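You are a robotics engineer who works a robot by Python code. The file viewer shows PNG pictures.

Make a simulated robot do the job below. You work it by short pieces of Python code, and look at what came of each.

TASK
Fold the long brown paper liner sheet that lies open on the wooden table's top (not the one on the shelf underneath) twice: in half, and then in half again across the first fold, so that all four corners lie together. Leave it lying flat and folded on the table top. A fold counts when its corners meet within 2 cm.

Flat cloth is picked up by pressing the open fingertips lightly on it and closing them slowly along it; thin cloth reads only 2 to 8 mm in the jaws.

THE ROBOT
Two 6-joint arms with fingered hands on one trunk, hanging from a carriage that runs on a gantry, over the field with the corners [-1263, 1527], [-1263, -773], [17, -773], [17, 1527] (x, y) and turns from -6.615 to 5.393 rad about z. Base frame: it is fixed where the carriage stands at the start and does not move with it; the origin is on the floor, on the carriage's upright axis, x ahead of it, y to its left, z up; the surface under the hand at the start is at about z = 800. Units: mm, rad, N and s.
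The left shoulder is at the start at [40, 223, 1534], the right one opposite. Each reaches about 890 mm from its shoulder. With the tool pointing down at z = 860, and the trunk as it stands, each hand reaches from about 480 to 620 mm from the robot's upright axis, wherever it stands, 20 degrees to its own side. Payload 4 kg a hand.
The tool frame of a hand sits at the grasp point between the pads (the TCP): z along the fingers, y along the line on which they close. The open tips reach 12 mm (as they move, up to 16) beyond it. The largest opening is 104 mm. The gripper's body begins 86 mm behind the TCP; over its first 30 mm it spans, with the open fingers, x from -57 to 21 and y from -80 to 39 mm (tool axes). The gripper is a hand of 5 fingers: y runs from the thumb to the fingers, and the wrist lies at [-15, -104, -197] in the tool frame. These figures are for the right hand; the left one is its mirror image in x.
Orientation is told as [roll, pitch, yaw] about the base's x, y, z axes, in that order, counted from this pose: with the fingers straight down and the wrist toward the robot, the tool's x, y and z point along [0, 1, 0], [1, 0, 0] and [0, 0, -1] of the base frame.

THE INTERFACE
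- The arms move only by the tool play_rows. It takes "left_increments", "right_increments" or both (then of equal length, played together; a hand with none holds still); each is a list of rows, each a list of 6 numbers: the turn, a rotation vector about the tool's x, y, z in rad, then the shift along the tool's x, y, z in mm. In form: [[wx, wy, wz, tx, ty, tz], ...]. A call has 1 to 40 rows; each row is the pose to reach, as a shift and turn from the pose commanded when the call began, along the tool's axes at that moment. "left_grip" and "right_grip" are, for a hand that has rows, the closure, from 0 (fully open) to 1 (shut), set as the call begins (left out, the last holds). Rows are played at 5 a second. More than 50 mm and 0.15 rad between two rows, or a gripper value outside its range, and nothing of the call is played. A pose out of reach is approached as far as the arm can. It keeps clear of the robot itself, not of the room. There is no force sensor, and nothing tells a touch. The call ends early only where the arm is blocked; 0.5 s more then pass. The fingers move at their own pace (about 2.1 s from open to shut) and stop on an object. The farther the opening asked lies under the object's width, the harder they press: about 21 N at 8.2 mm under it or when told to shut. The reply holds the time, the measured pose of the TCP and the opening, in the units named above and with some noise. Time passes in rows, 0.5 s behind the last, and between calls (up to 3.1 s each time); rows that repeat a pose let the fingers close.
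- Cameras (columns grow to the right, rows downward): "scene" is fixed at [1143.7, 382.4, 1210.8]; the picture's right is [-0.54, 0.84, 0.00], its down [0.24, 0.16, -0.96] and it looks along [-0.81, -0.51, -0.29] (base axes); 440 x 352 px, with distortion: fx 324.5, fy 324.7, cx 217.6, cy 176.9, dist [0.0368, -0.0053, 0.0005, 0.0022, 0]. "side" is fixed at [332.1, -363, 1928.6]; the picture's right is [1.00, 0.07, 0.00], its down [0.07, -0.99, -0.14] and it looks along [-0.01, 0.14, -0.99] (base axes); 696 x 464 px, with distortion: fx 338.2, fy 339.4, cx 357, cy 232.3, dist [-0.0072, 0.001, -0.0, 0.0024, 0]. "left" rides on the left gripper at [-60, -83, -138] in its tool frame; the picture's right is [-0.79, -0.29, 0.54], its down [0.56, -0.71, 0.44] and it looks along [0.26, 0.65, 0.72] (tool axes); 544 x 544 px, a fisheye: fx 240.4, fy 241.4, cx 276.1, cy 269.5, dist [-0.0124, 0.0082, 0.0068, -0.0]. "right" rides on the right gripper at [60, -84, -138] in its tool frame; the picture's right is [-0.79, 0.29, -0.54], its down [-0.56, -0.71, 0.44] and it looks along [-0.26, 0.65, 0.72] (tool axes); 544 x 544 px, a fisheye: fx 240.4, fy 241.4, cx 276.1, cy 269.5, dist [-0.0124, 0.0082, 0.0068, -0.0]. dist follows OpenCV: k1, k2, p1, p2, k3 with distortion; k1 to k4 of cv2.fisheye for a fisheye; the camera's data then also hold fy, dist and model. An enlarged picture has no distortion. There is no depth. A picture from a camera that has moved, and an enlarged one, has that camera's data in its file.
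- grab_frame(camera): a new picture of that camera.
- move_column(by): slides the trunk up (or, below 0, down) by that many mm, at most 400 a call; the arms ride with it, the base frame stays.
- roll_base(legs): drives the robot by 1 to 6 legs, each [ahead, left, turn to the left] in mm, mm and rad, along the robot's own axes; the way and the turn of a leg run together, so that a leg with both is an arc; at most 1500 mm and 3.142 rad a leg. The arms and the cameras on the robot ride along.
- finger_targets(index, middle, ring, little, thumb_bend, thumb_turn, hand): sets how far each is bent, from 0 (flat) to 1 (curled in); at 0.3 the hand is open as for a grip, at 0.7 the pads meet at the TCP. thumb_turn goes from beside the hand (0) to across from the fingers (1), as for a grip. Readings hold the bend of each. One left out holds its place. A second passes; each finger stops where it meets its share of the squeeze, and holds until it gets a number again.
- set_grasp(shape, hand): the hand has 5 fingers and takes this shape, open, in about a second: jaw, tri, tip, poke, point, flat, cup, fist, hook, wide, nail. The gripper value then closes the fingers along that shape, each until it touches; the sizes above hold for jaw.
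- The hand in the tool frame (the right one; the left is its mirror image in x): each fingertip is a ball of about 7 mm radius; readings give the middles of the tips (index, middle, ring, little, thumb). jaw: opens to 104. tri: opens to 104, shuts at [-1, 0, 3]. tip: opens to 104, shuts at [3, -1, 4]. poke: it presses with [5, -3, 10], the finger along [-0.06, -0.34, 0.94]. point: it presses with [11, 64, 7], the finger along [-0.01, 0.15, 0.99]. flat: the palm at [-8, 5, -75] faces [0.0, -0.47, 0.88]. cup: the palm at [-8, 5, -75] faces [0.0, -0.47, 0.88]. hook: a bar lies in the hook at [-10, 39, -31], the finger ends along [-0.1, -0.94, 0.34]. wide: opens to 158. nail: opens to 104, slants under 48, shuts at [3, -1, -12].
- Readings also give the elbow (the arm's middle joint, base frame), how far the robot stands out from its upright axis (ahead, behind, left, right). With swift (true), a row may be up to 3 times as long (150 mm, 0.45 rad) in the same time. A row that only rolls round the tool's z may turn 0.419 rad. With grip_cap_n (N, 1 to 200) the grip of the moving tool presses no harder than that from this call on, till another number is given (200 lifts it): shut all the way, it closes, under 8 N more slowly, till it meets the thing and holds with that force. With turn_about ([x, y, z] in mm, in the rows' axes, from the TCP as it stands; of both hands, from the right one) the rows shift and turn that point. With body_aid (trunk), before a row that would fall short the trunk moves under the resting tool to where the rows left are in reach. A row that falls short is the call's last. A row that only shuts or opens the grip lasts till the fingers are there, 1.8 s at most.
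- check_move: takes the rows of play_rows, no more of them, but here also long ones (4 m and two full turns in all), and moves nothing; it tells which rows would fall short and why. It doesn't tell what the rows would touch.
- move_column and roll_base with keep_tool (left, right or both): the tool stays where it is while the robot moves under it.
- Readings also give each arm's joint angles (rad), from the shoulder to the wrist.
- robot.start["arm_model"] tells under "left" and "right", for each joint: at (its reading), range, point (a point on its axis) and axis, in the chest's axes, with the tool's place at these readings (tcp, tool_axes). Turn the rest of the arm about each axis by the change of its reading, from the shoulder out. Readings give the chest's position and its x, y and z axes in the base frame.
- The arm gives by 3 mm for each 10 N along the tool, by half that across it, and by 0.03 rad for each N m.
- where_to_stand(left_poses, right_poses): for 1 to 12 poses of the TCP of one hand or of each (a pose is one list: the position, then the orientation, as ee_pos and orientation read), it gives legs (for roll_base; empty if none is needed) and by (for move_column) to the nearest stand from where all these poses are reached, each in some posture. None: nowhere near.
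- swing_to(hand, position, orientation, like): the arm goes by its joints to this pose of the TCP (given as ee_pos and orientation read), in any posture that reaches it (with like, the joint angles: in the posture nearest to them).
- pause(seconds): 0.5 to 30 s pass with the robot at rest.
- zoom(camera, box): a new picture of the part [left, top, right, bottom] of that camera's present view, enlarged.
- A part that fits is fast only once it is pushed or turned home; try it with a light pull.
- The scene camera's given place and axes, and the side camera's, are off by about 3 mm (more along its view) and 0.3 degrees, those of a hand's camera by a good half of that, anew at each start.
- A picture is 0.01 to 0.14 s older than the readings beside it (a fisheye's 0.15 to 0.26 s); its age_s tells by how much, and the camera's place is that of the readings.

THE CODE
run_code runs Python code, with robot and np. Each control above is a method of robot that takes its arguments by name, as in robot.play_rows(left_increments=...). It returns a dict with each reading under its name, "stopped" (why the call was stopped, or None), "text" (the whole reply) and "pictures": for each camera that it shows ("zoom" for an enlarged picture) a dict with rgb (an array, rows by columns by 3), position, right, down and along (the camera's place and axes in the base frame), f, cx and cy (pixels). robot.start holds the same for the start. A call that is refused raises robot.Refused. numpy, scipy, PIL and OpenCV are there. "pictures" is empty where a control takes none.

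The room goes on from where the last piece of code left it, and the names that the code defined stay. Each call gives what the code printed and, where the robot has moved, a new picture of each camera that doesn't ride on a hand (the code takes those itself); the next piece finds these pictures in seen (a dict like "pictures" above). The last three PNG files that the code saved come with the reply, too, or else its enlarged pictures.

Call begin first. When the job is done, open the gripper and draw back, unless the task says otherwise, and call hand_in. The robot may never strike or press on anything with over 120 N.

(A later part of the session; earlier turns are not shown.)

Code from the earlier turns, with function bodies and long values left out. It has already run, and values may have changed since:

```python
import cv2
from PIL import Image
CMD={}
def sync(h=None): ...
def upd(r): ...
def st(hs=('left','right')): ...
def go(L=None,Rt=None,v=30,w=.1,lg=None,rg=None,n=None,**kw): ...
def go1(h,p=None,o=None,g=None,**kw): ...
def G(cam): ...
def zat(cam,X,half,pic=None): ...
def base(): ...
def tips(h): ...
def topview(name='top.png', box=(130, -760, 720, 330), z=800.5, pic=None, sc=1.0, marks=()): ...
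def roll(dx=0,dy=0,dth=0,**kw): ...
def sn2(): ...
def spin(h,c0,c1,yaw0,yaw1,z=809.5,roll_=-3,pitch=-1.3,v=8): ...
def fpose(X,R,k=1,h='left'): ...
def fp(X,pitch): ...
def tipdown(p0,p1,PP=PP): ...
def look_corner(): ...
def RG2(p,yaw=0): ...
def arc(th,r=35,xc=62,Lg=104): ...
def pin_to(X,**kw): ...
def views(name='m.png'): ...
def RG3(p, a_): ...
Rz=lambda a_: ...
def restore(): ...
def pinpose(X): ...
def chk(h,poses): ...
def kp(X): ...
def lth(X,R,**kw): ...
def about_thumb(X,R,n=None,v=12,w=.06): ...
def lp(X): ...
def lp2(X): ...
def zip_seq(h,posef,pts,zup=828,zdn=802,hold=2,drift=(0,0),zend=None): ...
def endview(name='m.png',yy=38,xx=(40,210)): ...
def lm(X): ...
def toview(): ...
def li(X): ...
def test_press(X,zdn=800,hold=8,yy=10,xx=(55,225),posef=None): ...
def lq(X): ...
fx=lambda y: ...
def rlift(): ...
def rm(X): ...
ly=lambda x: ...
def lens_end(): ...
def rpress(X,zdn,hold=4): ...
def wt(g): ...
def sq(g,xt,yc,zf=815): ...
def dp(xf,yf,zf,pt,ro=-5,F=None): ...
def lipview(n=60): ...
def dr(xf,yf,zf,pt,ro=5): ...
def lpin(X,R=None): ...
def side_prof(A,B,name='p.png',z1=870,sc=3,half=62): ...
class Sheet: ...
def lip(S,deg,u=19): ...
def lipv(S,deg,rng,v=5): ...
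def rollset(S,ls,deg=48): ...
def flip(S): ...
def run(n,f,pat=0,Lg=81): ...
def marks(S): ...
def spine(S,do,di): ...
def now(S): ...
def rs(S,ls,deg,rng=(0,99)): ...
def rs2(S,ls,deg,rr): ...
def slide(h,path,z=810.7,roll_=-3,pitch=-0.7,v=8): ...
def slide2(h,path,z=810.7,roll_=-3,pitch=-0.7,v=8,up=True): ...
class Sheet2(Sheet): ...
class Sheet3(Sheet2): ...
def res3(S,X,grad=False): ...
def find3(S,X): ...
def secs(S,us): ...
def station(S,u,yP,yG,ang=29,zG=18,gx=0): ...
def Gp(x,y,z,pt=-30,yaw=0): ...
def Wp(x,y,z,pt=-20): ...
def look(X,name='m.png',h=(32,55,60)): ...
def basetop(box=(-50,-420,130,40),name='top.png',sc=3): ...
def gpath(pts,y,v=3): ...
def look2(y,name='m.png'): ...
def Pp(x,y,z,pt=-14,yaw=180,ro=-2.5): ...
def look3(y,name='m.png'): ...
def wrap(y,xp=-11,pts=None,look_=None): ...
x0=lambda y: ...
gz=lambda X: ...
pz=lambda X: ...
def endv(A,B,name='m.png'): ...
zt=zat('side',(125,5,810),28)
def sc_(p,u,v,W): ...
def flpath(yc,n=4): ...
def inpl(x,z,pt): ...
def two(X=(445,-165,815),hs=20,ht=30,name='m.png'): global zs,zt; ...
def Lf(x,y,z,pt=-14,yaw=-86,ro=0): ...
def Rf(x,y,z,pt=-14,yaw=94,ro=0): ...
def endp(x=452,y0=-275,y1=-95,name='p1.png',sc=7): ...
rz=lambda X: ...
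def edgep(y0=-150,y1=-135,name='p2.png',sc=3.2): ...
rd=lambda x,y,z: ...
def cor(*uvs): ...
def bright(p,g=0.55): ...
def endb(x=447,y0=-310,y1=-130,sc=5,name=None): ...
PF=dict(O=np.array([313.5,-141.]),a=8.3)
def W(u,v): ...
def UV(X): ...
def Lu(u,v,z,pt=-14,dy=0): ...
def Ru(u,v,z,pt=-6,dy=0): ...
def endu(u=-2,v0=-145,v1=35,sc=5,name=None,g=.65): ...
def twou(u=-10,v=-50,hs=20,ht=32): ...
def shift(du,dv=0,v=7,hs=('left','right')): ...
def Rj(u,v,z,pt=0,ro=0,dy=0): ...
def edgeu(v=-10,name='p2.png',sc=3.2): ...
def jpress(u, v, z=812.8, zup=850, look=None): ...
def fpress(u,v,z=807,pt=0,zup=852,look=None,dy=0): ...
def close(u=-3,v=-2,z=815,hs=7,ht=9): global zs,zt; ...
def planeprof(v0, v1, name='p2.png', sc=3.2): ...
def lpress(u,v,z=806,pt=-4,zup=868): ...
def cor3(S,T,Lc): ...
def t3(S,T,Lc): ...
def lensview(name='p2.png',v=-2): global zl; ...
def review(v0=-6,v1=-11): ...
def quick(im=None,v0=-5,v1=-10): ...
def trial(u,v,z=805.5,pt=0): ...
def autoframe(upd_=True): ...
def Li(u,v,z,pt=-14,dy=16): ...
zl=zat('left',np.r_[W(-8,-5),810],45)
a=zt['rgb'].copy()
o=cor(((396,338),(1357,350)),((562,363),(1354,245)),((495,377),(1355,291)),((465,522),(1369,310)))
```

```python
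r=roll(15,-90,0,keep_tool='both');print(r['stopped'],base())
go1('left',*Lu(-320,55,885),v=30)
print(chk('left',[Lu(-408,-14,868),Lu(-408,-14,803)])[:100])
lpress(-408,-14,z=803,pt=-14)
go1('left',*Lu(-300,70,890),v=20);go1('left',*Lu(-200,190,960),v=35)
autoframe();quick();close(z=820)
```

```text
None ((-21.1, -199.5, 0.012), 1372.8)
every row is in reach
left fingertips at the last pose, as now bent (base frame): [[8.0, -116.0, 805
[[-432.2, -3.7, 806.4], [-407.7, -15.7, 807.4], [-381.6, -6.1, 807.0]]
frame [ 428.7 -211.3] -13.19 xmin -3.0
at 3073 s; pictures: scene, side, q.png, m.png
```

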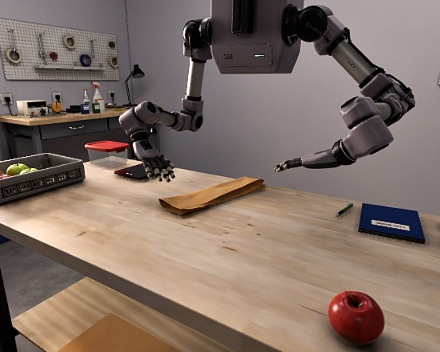

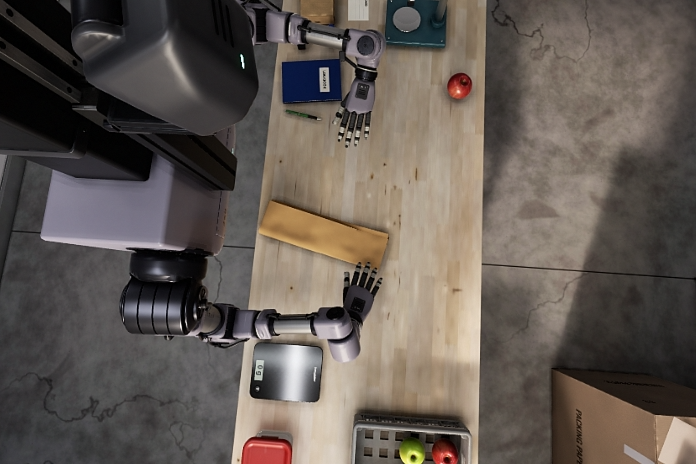

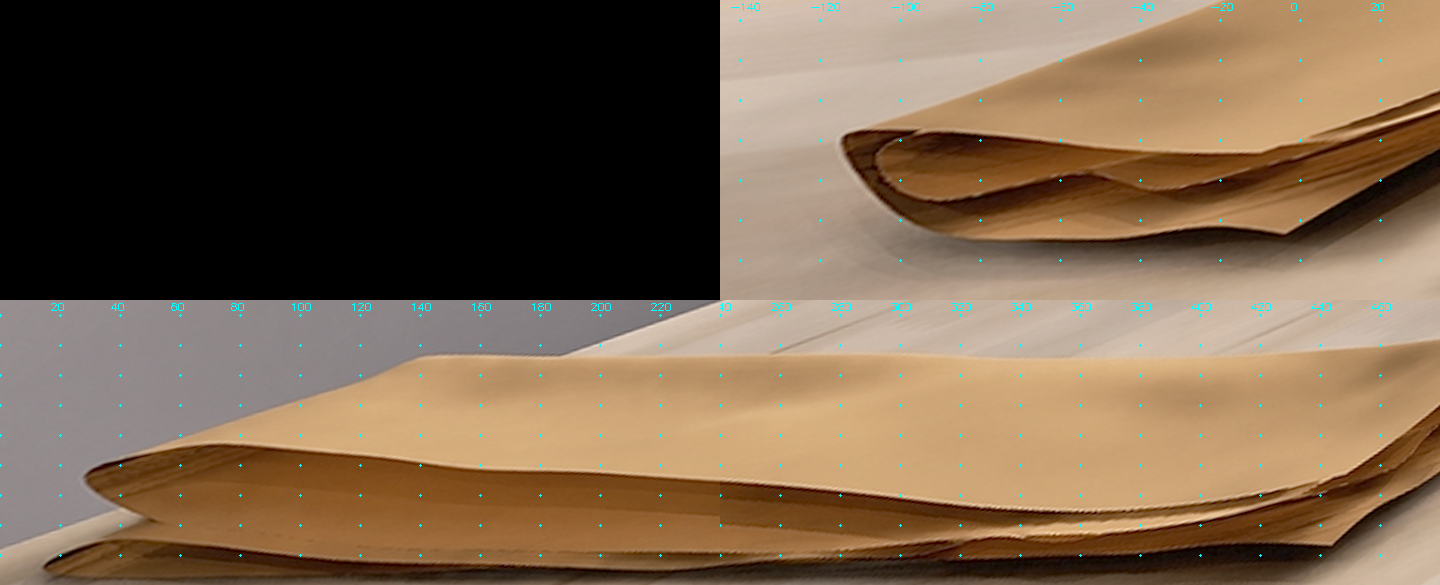

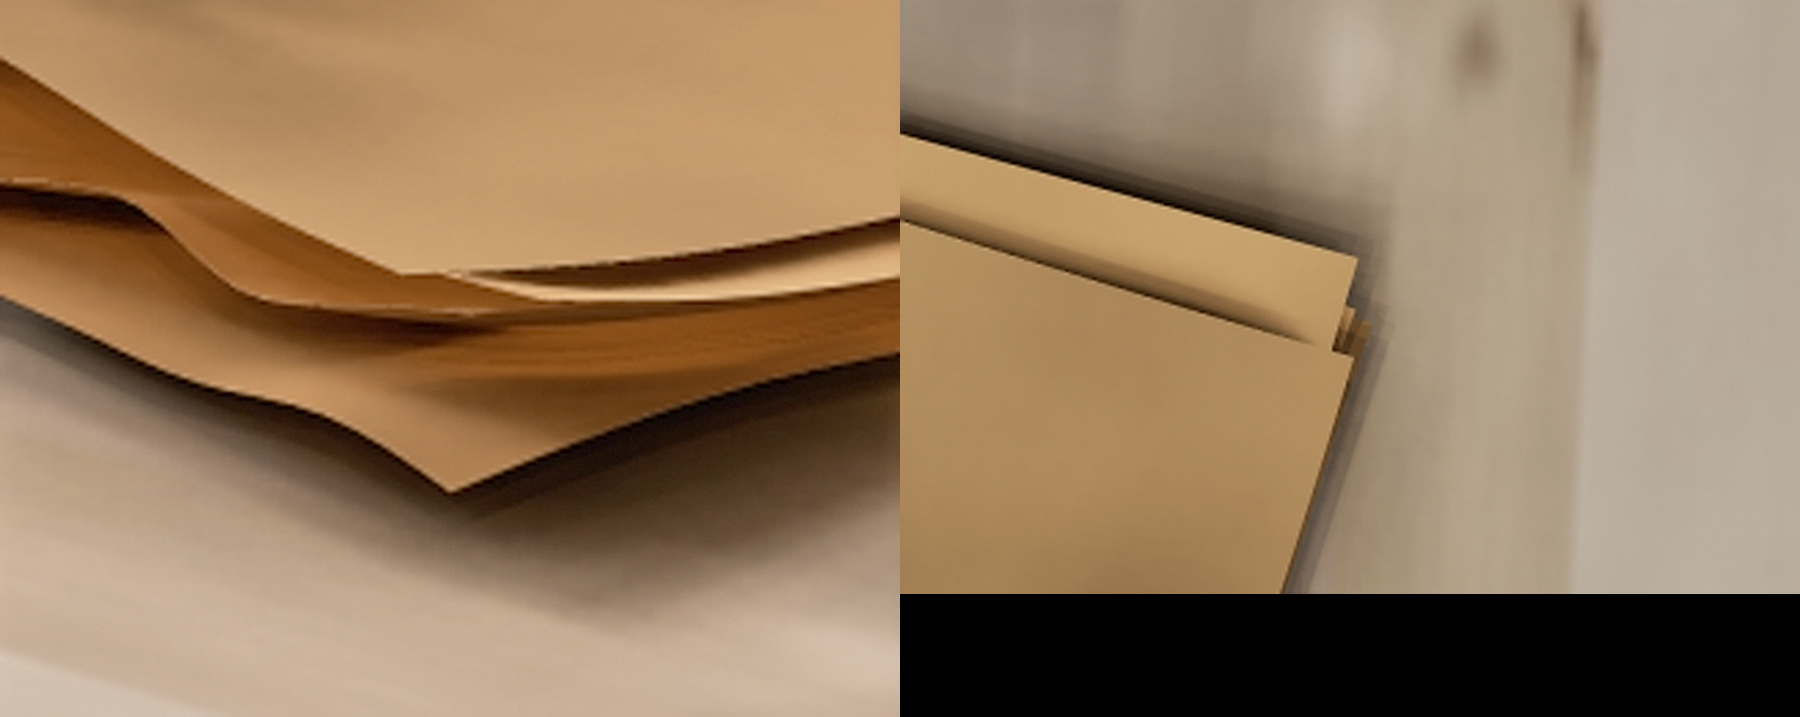

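```python
o=cor(((399,274),(1354,357)),((547,301),(1357,259)),((490,318),(1355,310)),((451,492),(1370,322)))
print(UV(o));PF['O']=o[3][:2].copy()
print(chk('left',[Li(-8,45,865),Li(-8,16,807),Li(-8,-10,807),Li(-8,-8,830)])[:100])
print(chk('right',[Ru(-40,-109,860,pt=0),Ru(-40,-114,820,pt=0)])[:100])
go1('right',*Ru(-40,-108,862,pt=0),v=15)
go1('right',*Ru(-40,-108,842,pt=0),v=5)
go1('right',*Ru(-40,-114,822,pt=0),v=1.5)
go1('left',*Li(-8,45,865),v=30)
go1('left',*Li(-8,26,822),v=10)
go1('left',*Li(-8,18,807),v=3)
endu(sc=6,name='q.png');
```

```text
[ 424.5 -221.7  826.7] [0.7 0.7]
[ 423.7 -205.   827.4] [1. 1.]
[ 423.8 -212.7  823.9] [1.6 1.6]
[ 428.4 -213.1  807.8] [0.7 0.7]
[[ 0.  16.8  9.5 21.1]
 [16.8  0.   8.4 21.7]
 [ 9.5  8.4  0.  16.7]
 [21.1 21.7 16.7  0. ]]
[[ -1.8 -11.2 826.7]
 [ -6.3   4.9 827.4]
 [ -4.5  -2.5 823.9]
 [  0.1  -1.9 807.8]]
every row is in reach
left fingertips at the last pose, as now bent (base frame): [[419.0, -219.0, 8
every row is in reach
right fingertips at the last pose, as now bent (base frame): [[337.0, -321.0,
at 3084 s; pictures: scene, side, q.png
```

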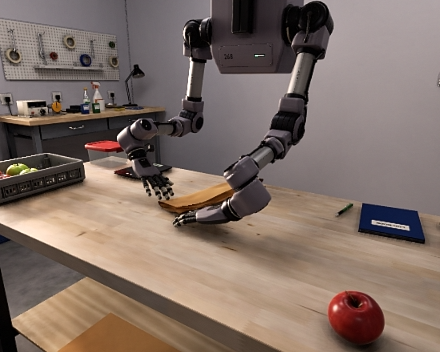

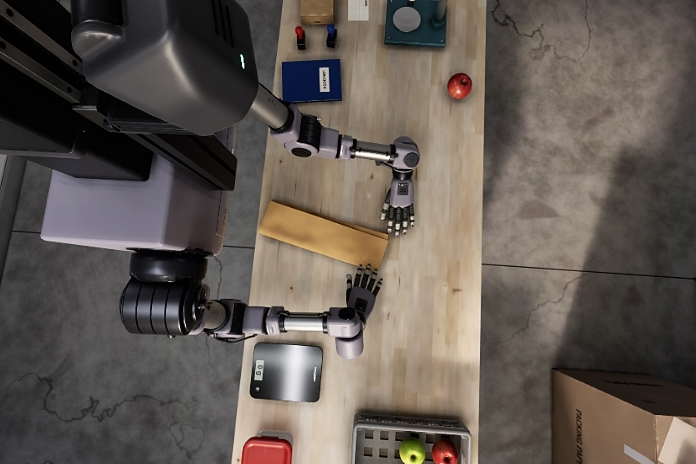

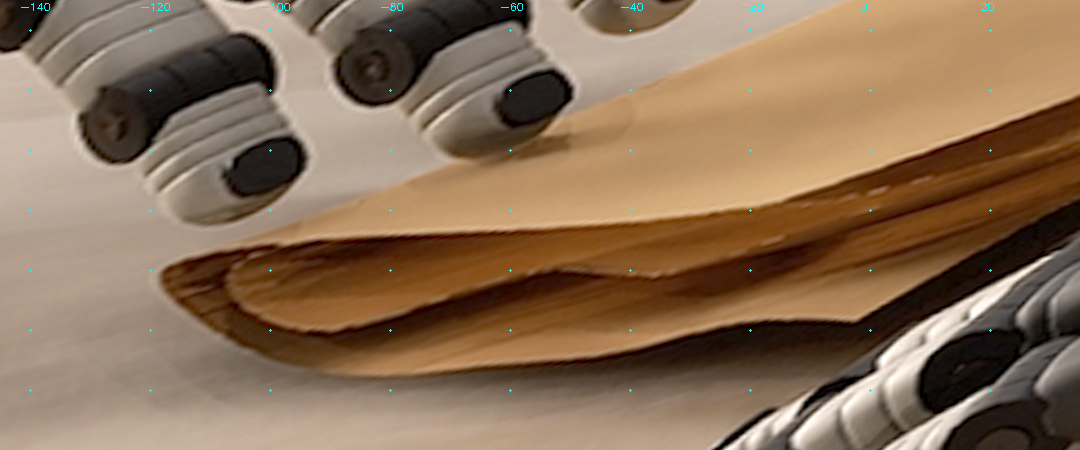

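```python
go1('left',*Li(-7,-5,807),v=1.5)
go1('right',*Ru(-40,-108,842,pt=0),v=2)
go1('right',*Ru(-40,-135,880,pt=0),v=12)
go1('left',*Li(-5,-3,824),v=2)
im=endu(sc=4)
go1('left',*Li(-4,-2,814),v=2)
go1('left',*Li(2,22,810),v=2)
go1('left',*Li(2,50,865),v=15);go1('left',*Lu(-200,190,960),v=35)
autoframe();quick(im);close(z=822)
```

```text
frame [ 429.1 -211.7] -13.47 xmin -3.0
at 3102 s; pictures: scene, side, q.png, m.png
```

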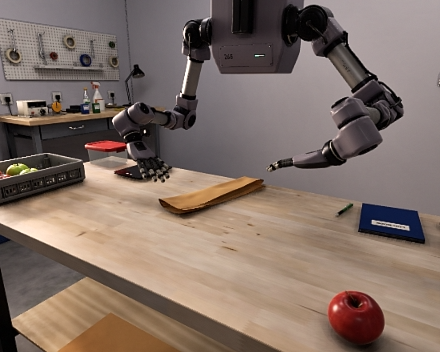

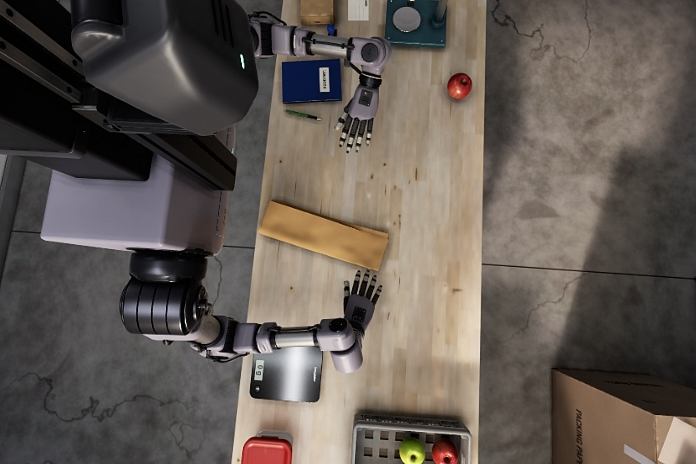

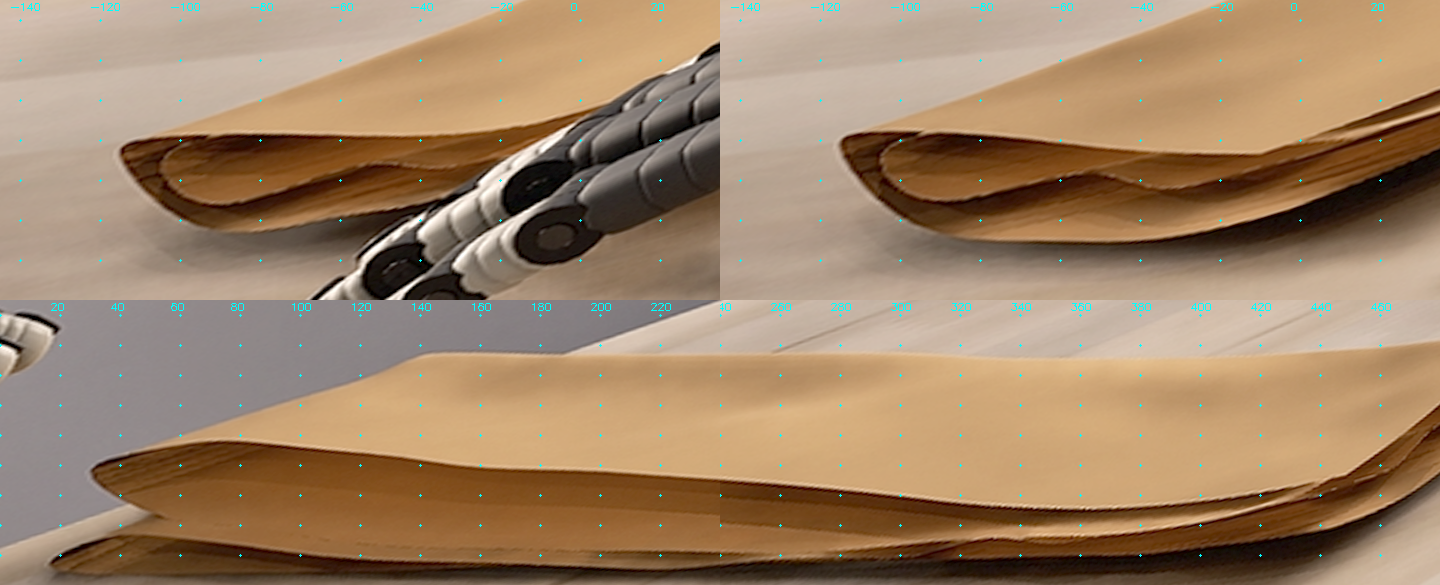

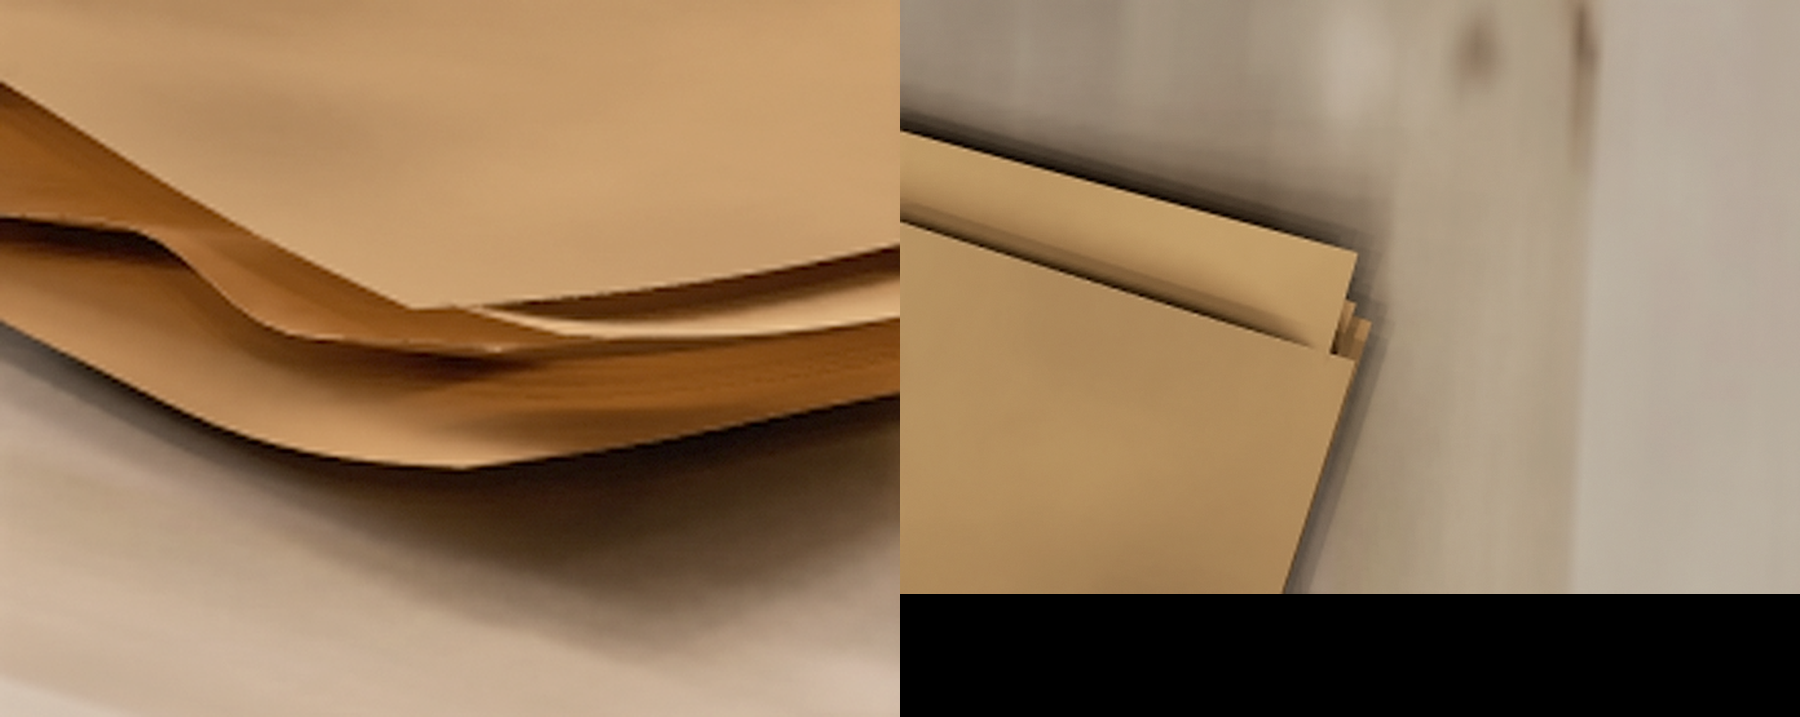

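```python
o=cor(((411,308),(1356,361)),((570,336),(1357,254)),((500,350),(1356,303)),((470,467),(1371,321)))
P1=Lu(50,90,865,dy=14);P2=Lu(62,45,838,dy=14)
print(chk('left',[P1,P2])[:120])
go1('left',*P1,v=30);go1('left',*P2,v=12);upd(robot.pause(seconds=.6))
zl=zat('left',np.r_[W(-2,-3),820],45);print(np.round(zl['position'],1))
Image.fromarray(bright(zl,.7)['rgb']).resize((1200,1200),Image.LANCZOS).crop((200,300,1000,900)).save('l.png')
```

```text
[ 424.8 -222.3  826.4] [0.8 0.8]
[ 423.8 -204.2  827.2] [1. 1.]
[ 424.4 -212.1  824.2] [0.9 0.9]
[ 427.9 -213.4  813.3] [1. 1.]
[[ 0.  18.1 10.4 16.1]
 [18.1  0.   8.5 17.2]
 [10.4  8.5  0.  11.6]
 [16.1 17.2 11.6  0. ]]
every row is in reach
left fingertips at the last pose, as now bent (base frame): [[475.0, -172.0, 841.0], [500.0, -184.
[430.   30.9 909.8]
at 3106 s; pictures: scene, side, l.png
```

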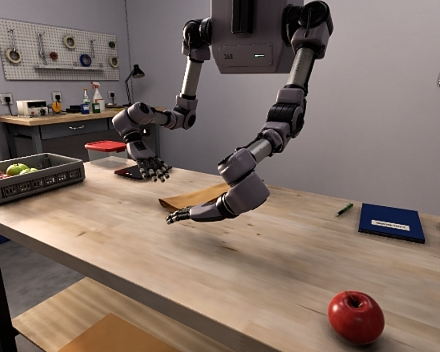

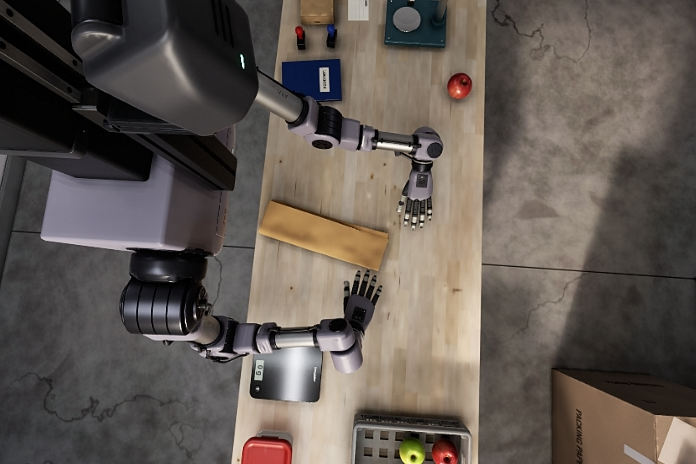

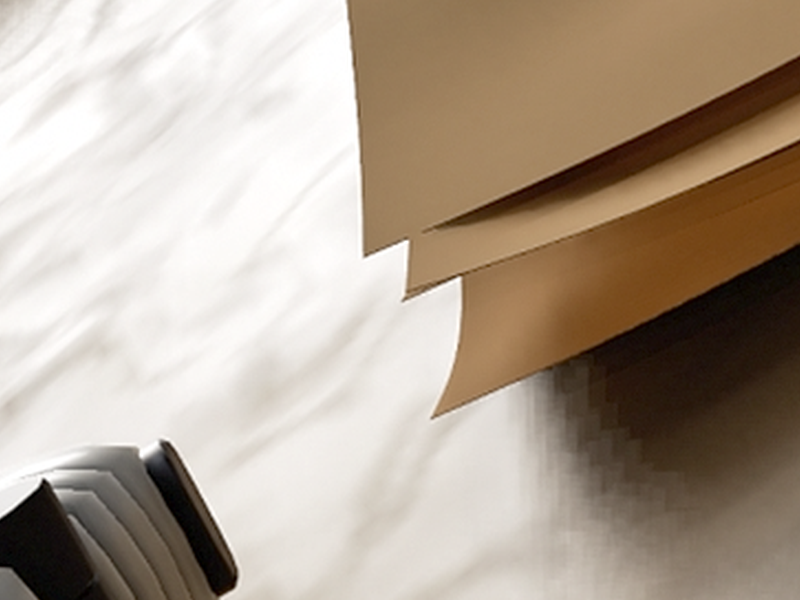

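```python
X4=cor3([(411,308),(570,336),(500,350),(470,467)],[(1356,361),(1357,254),(1356,303),(1371,321)],[(564,558),(606,593),(601,602),(631,719)])
go1('left',*P1,v=15);go1('left',*Lu(-300,90,875),v=30)
lensview(v=-6,name='p2.png')
go1('left',*Lu(-300,90,885),v=20);go1('left',*Lu(-200,200,960),v=35)
topview('top.png',box=(-40,-350,520,-70),z=838,sc=2.4);
```

```text
[[ -2.8 -12.  826.1]
 [ -7.8   5.4 827.3]
 [ -5.4  -2.2 824.2]
 [ -1.6  -2.6 813.3]]
[[ 0.  18.2 10.4 16. ]
 [18.2  0.   8.5 17.3]
 [10.4  8.5  0.  11.6]
 [16.  17.3 11.6  0. ]]
res 0.74 [-0.1 -0.9  0.1 -1.6  0.2  0.2  1.7  0.7 -0.3]
at 3115 s; pictures: scene, side, p2.png, top.png
```

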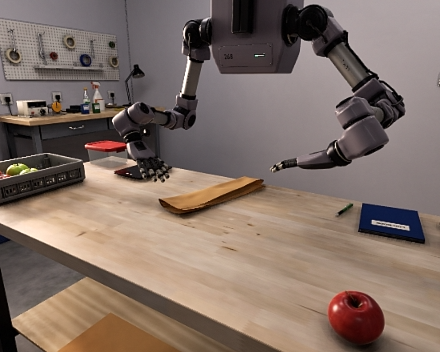

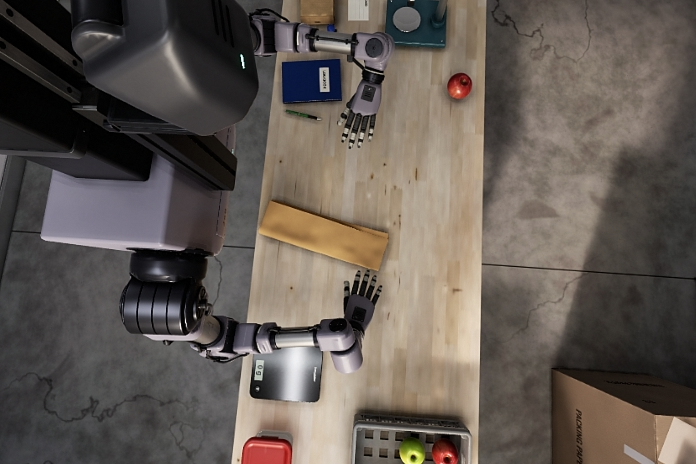

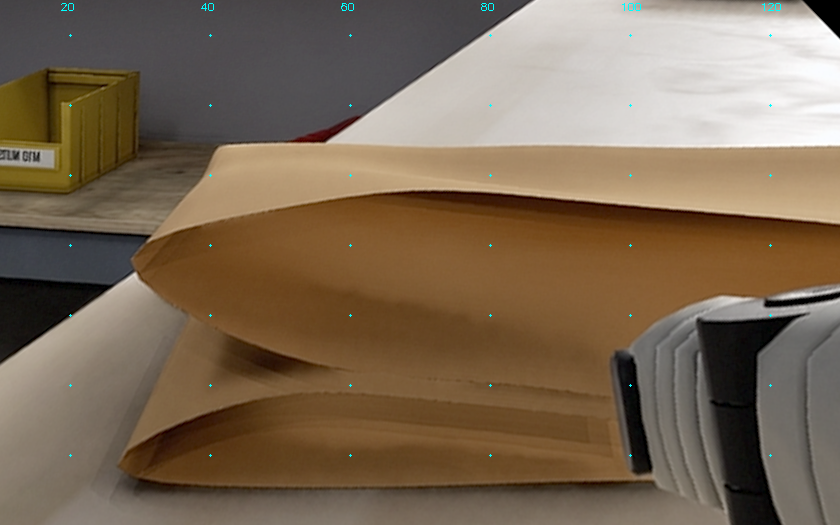

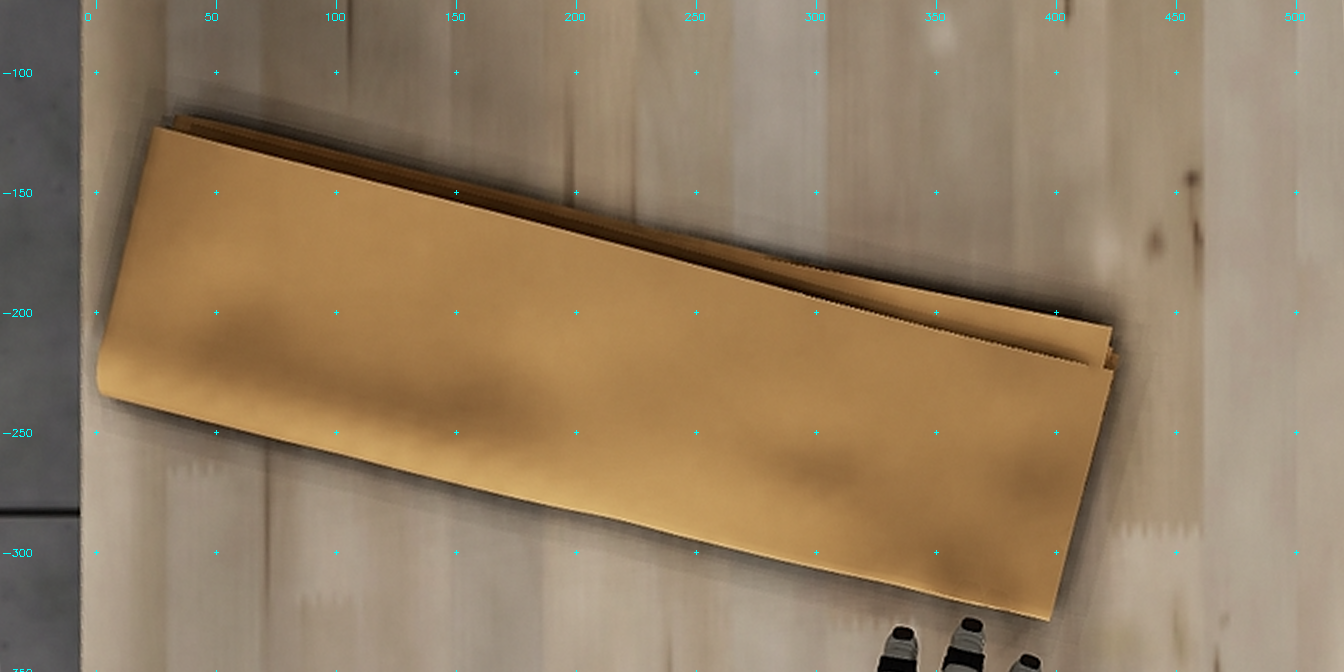

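```python
pl,Rl=CMD['left'];pr,Rr=CMD['right']
go(L=(pl+[0,0,60],Rl),Rt=(pr+[0,-40,130],Rr),v=25)
for h in ('left','right'): upd(robot.set_grasp(shape='jaw',hand=h))
sync()
r=upd(robot.move_column(by=60));sync();print(r['stopped'])
r=roll(-420,0,0);print(r['stopped'],base());st()
upd(robot.pause(seconds=30));sync()
close(z=822);quick()
a=robot.start['pictures']['side']['rgb'];b=G('side')['rgb']
Image.fromarray(np.hstack([a[:,230:520],b[:,230:520]])).resize((1160,928),Image.LANCZOS).save('cmp.png')
```

```text
None
None ((-431.4, -204.7, 0.024), 1432.7)
left [-118.2  124.  1036.5] [ 0.003 -0.244 -1.818] w 94.5 err [0. 0. 0.] q [-0.087, 0.916, 0.0, 1.958, 1.817, -1.628, -1.431]
right [ -82.6 -484.1 1050.1] [ 0.    -0.001  1.346] w 96.0 err [0. 0. 0.] q [-0.202, 0.864, 0.0, 2.29, 1.332, -1.37, -0.763]
at 3156 s; pictures: scene, side, m.png, q.png, cmp.png
```

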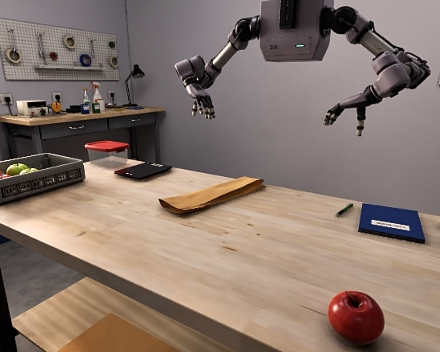

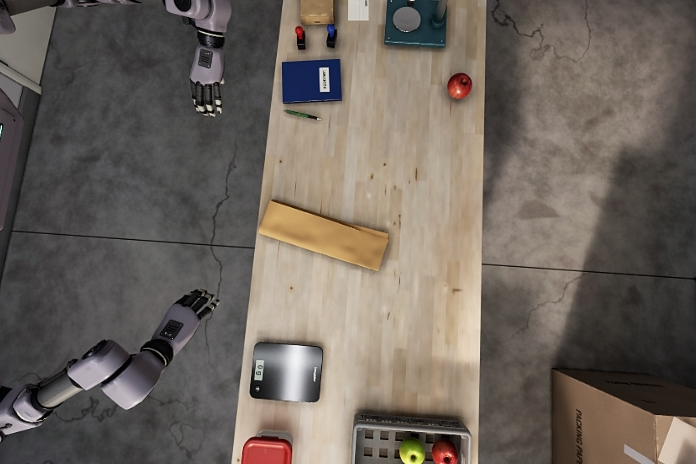

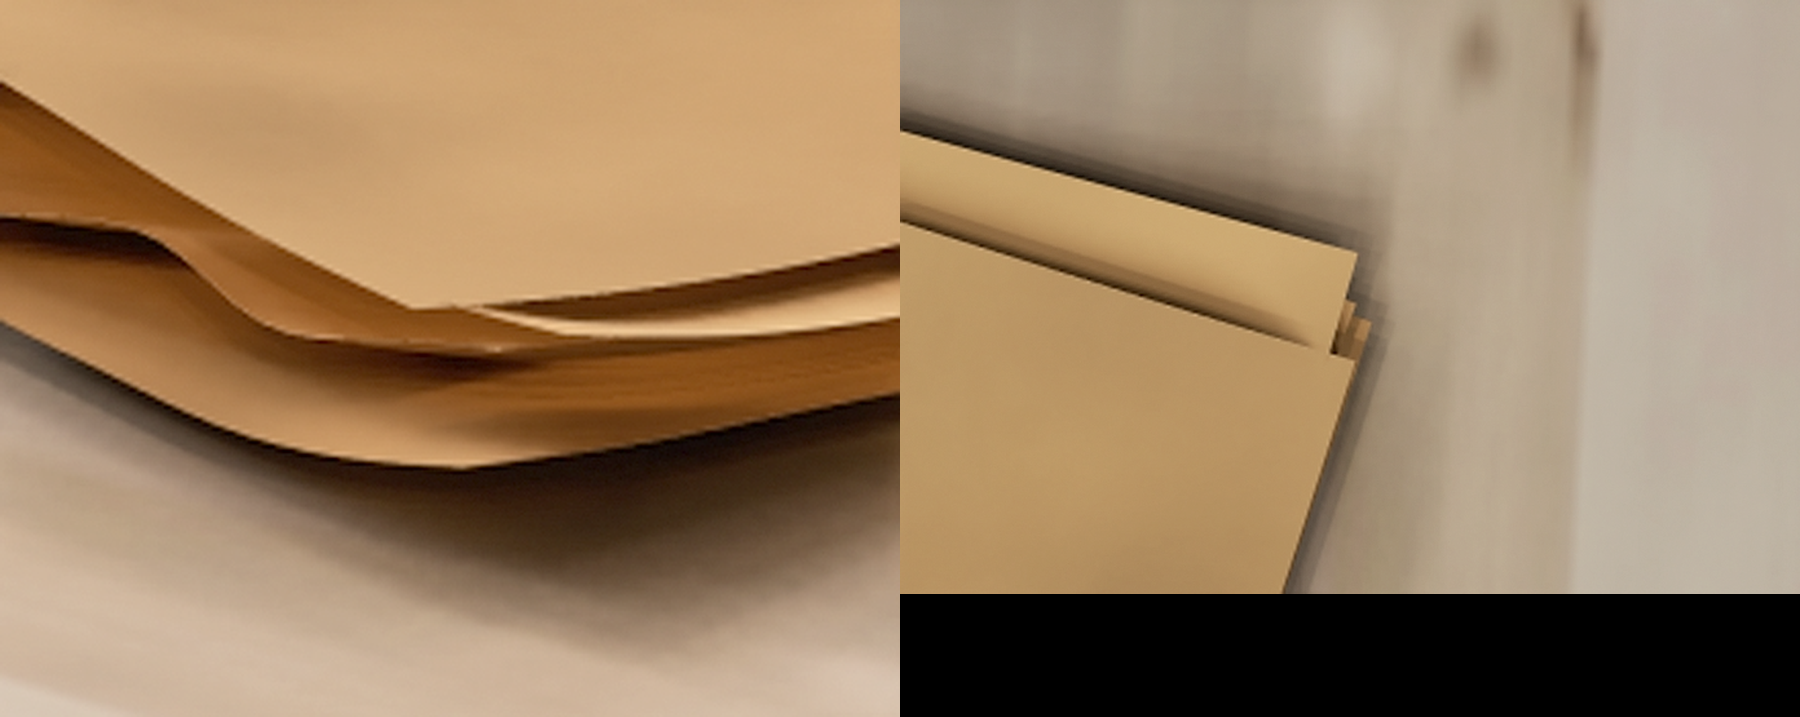

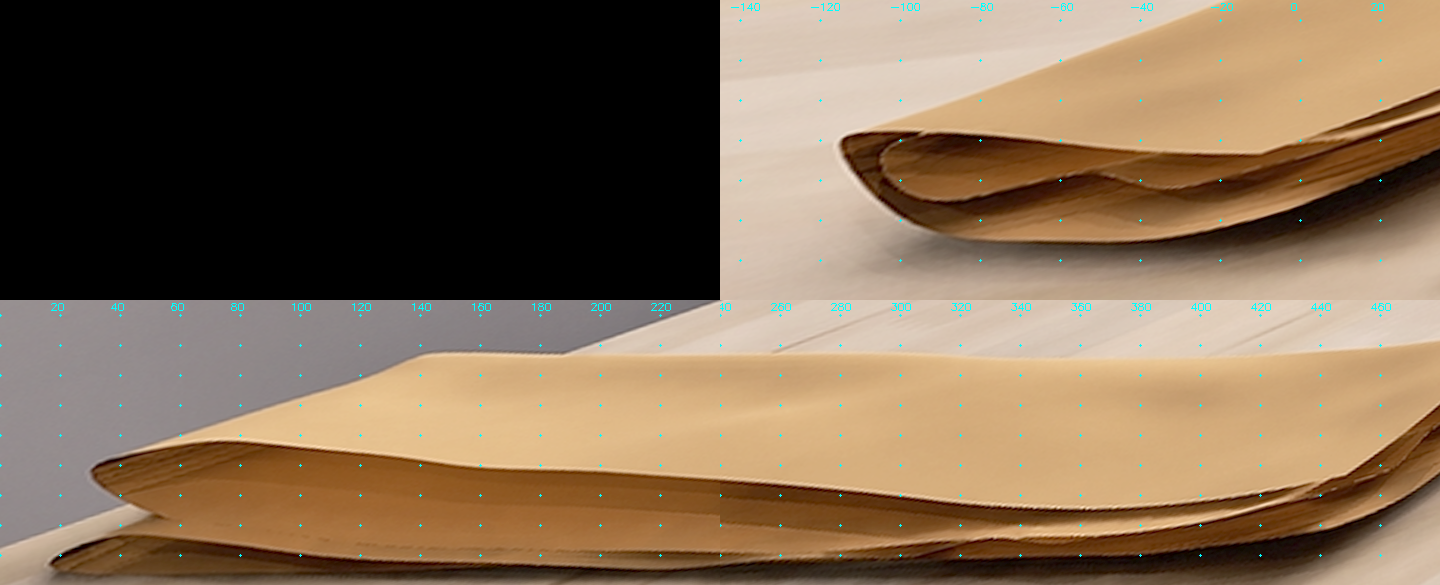

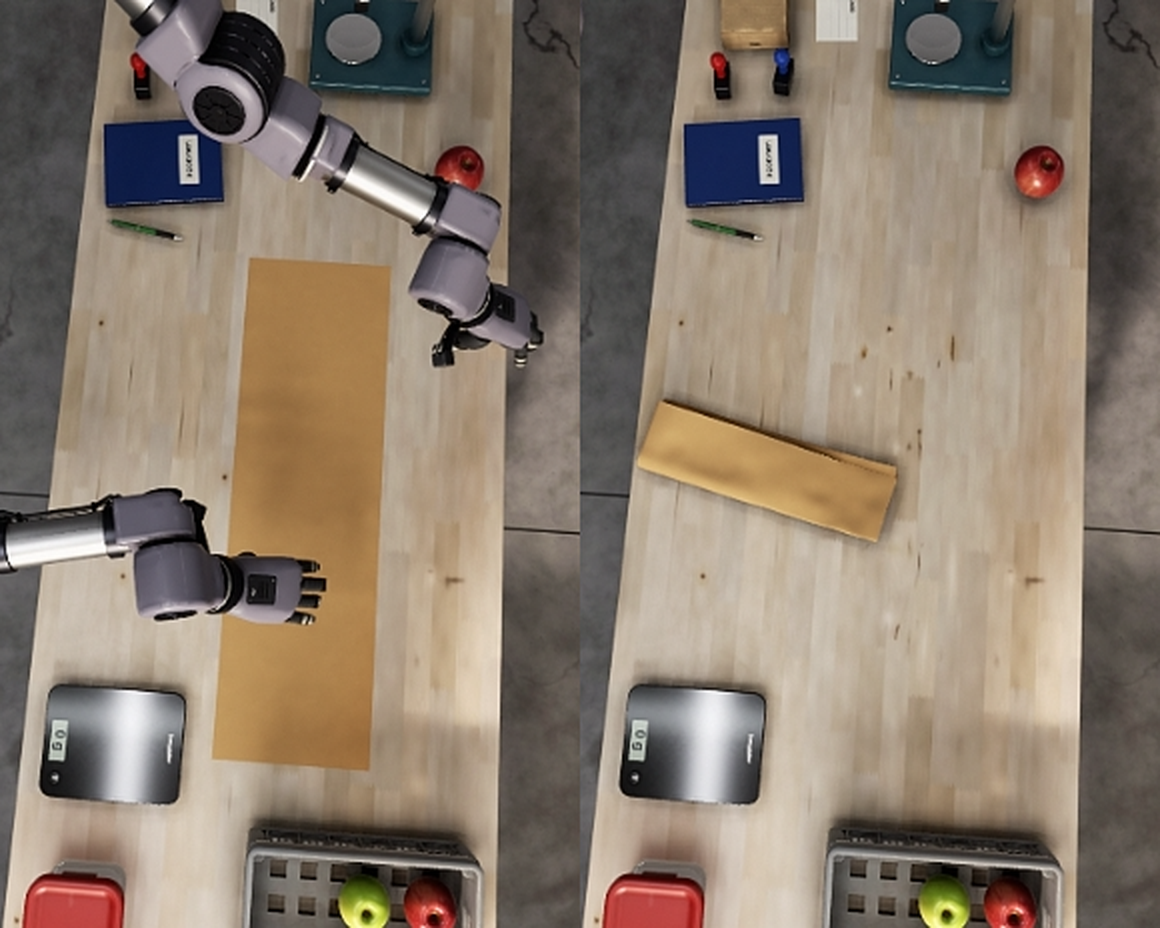

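Request:
hand_in()

```text
Handed in.
```

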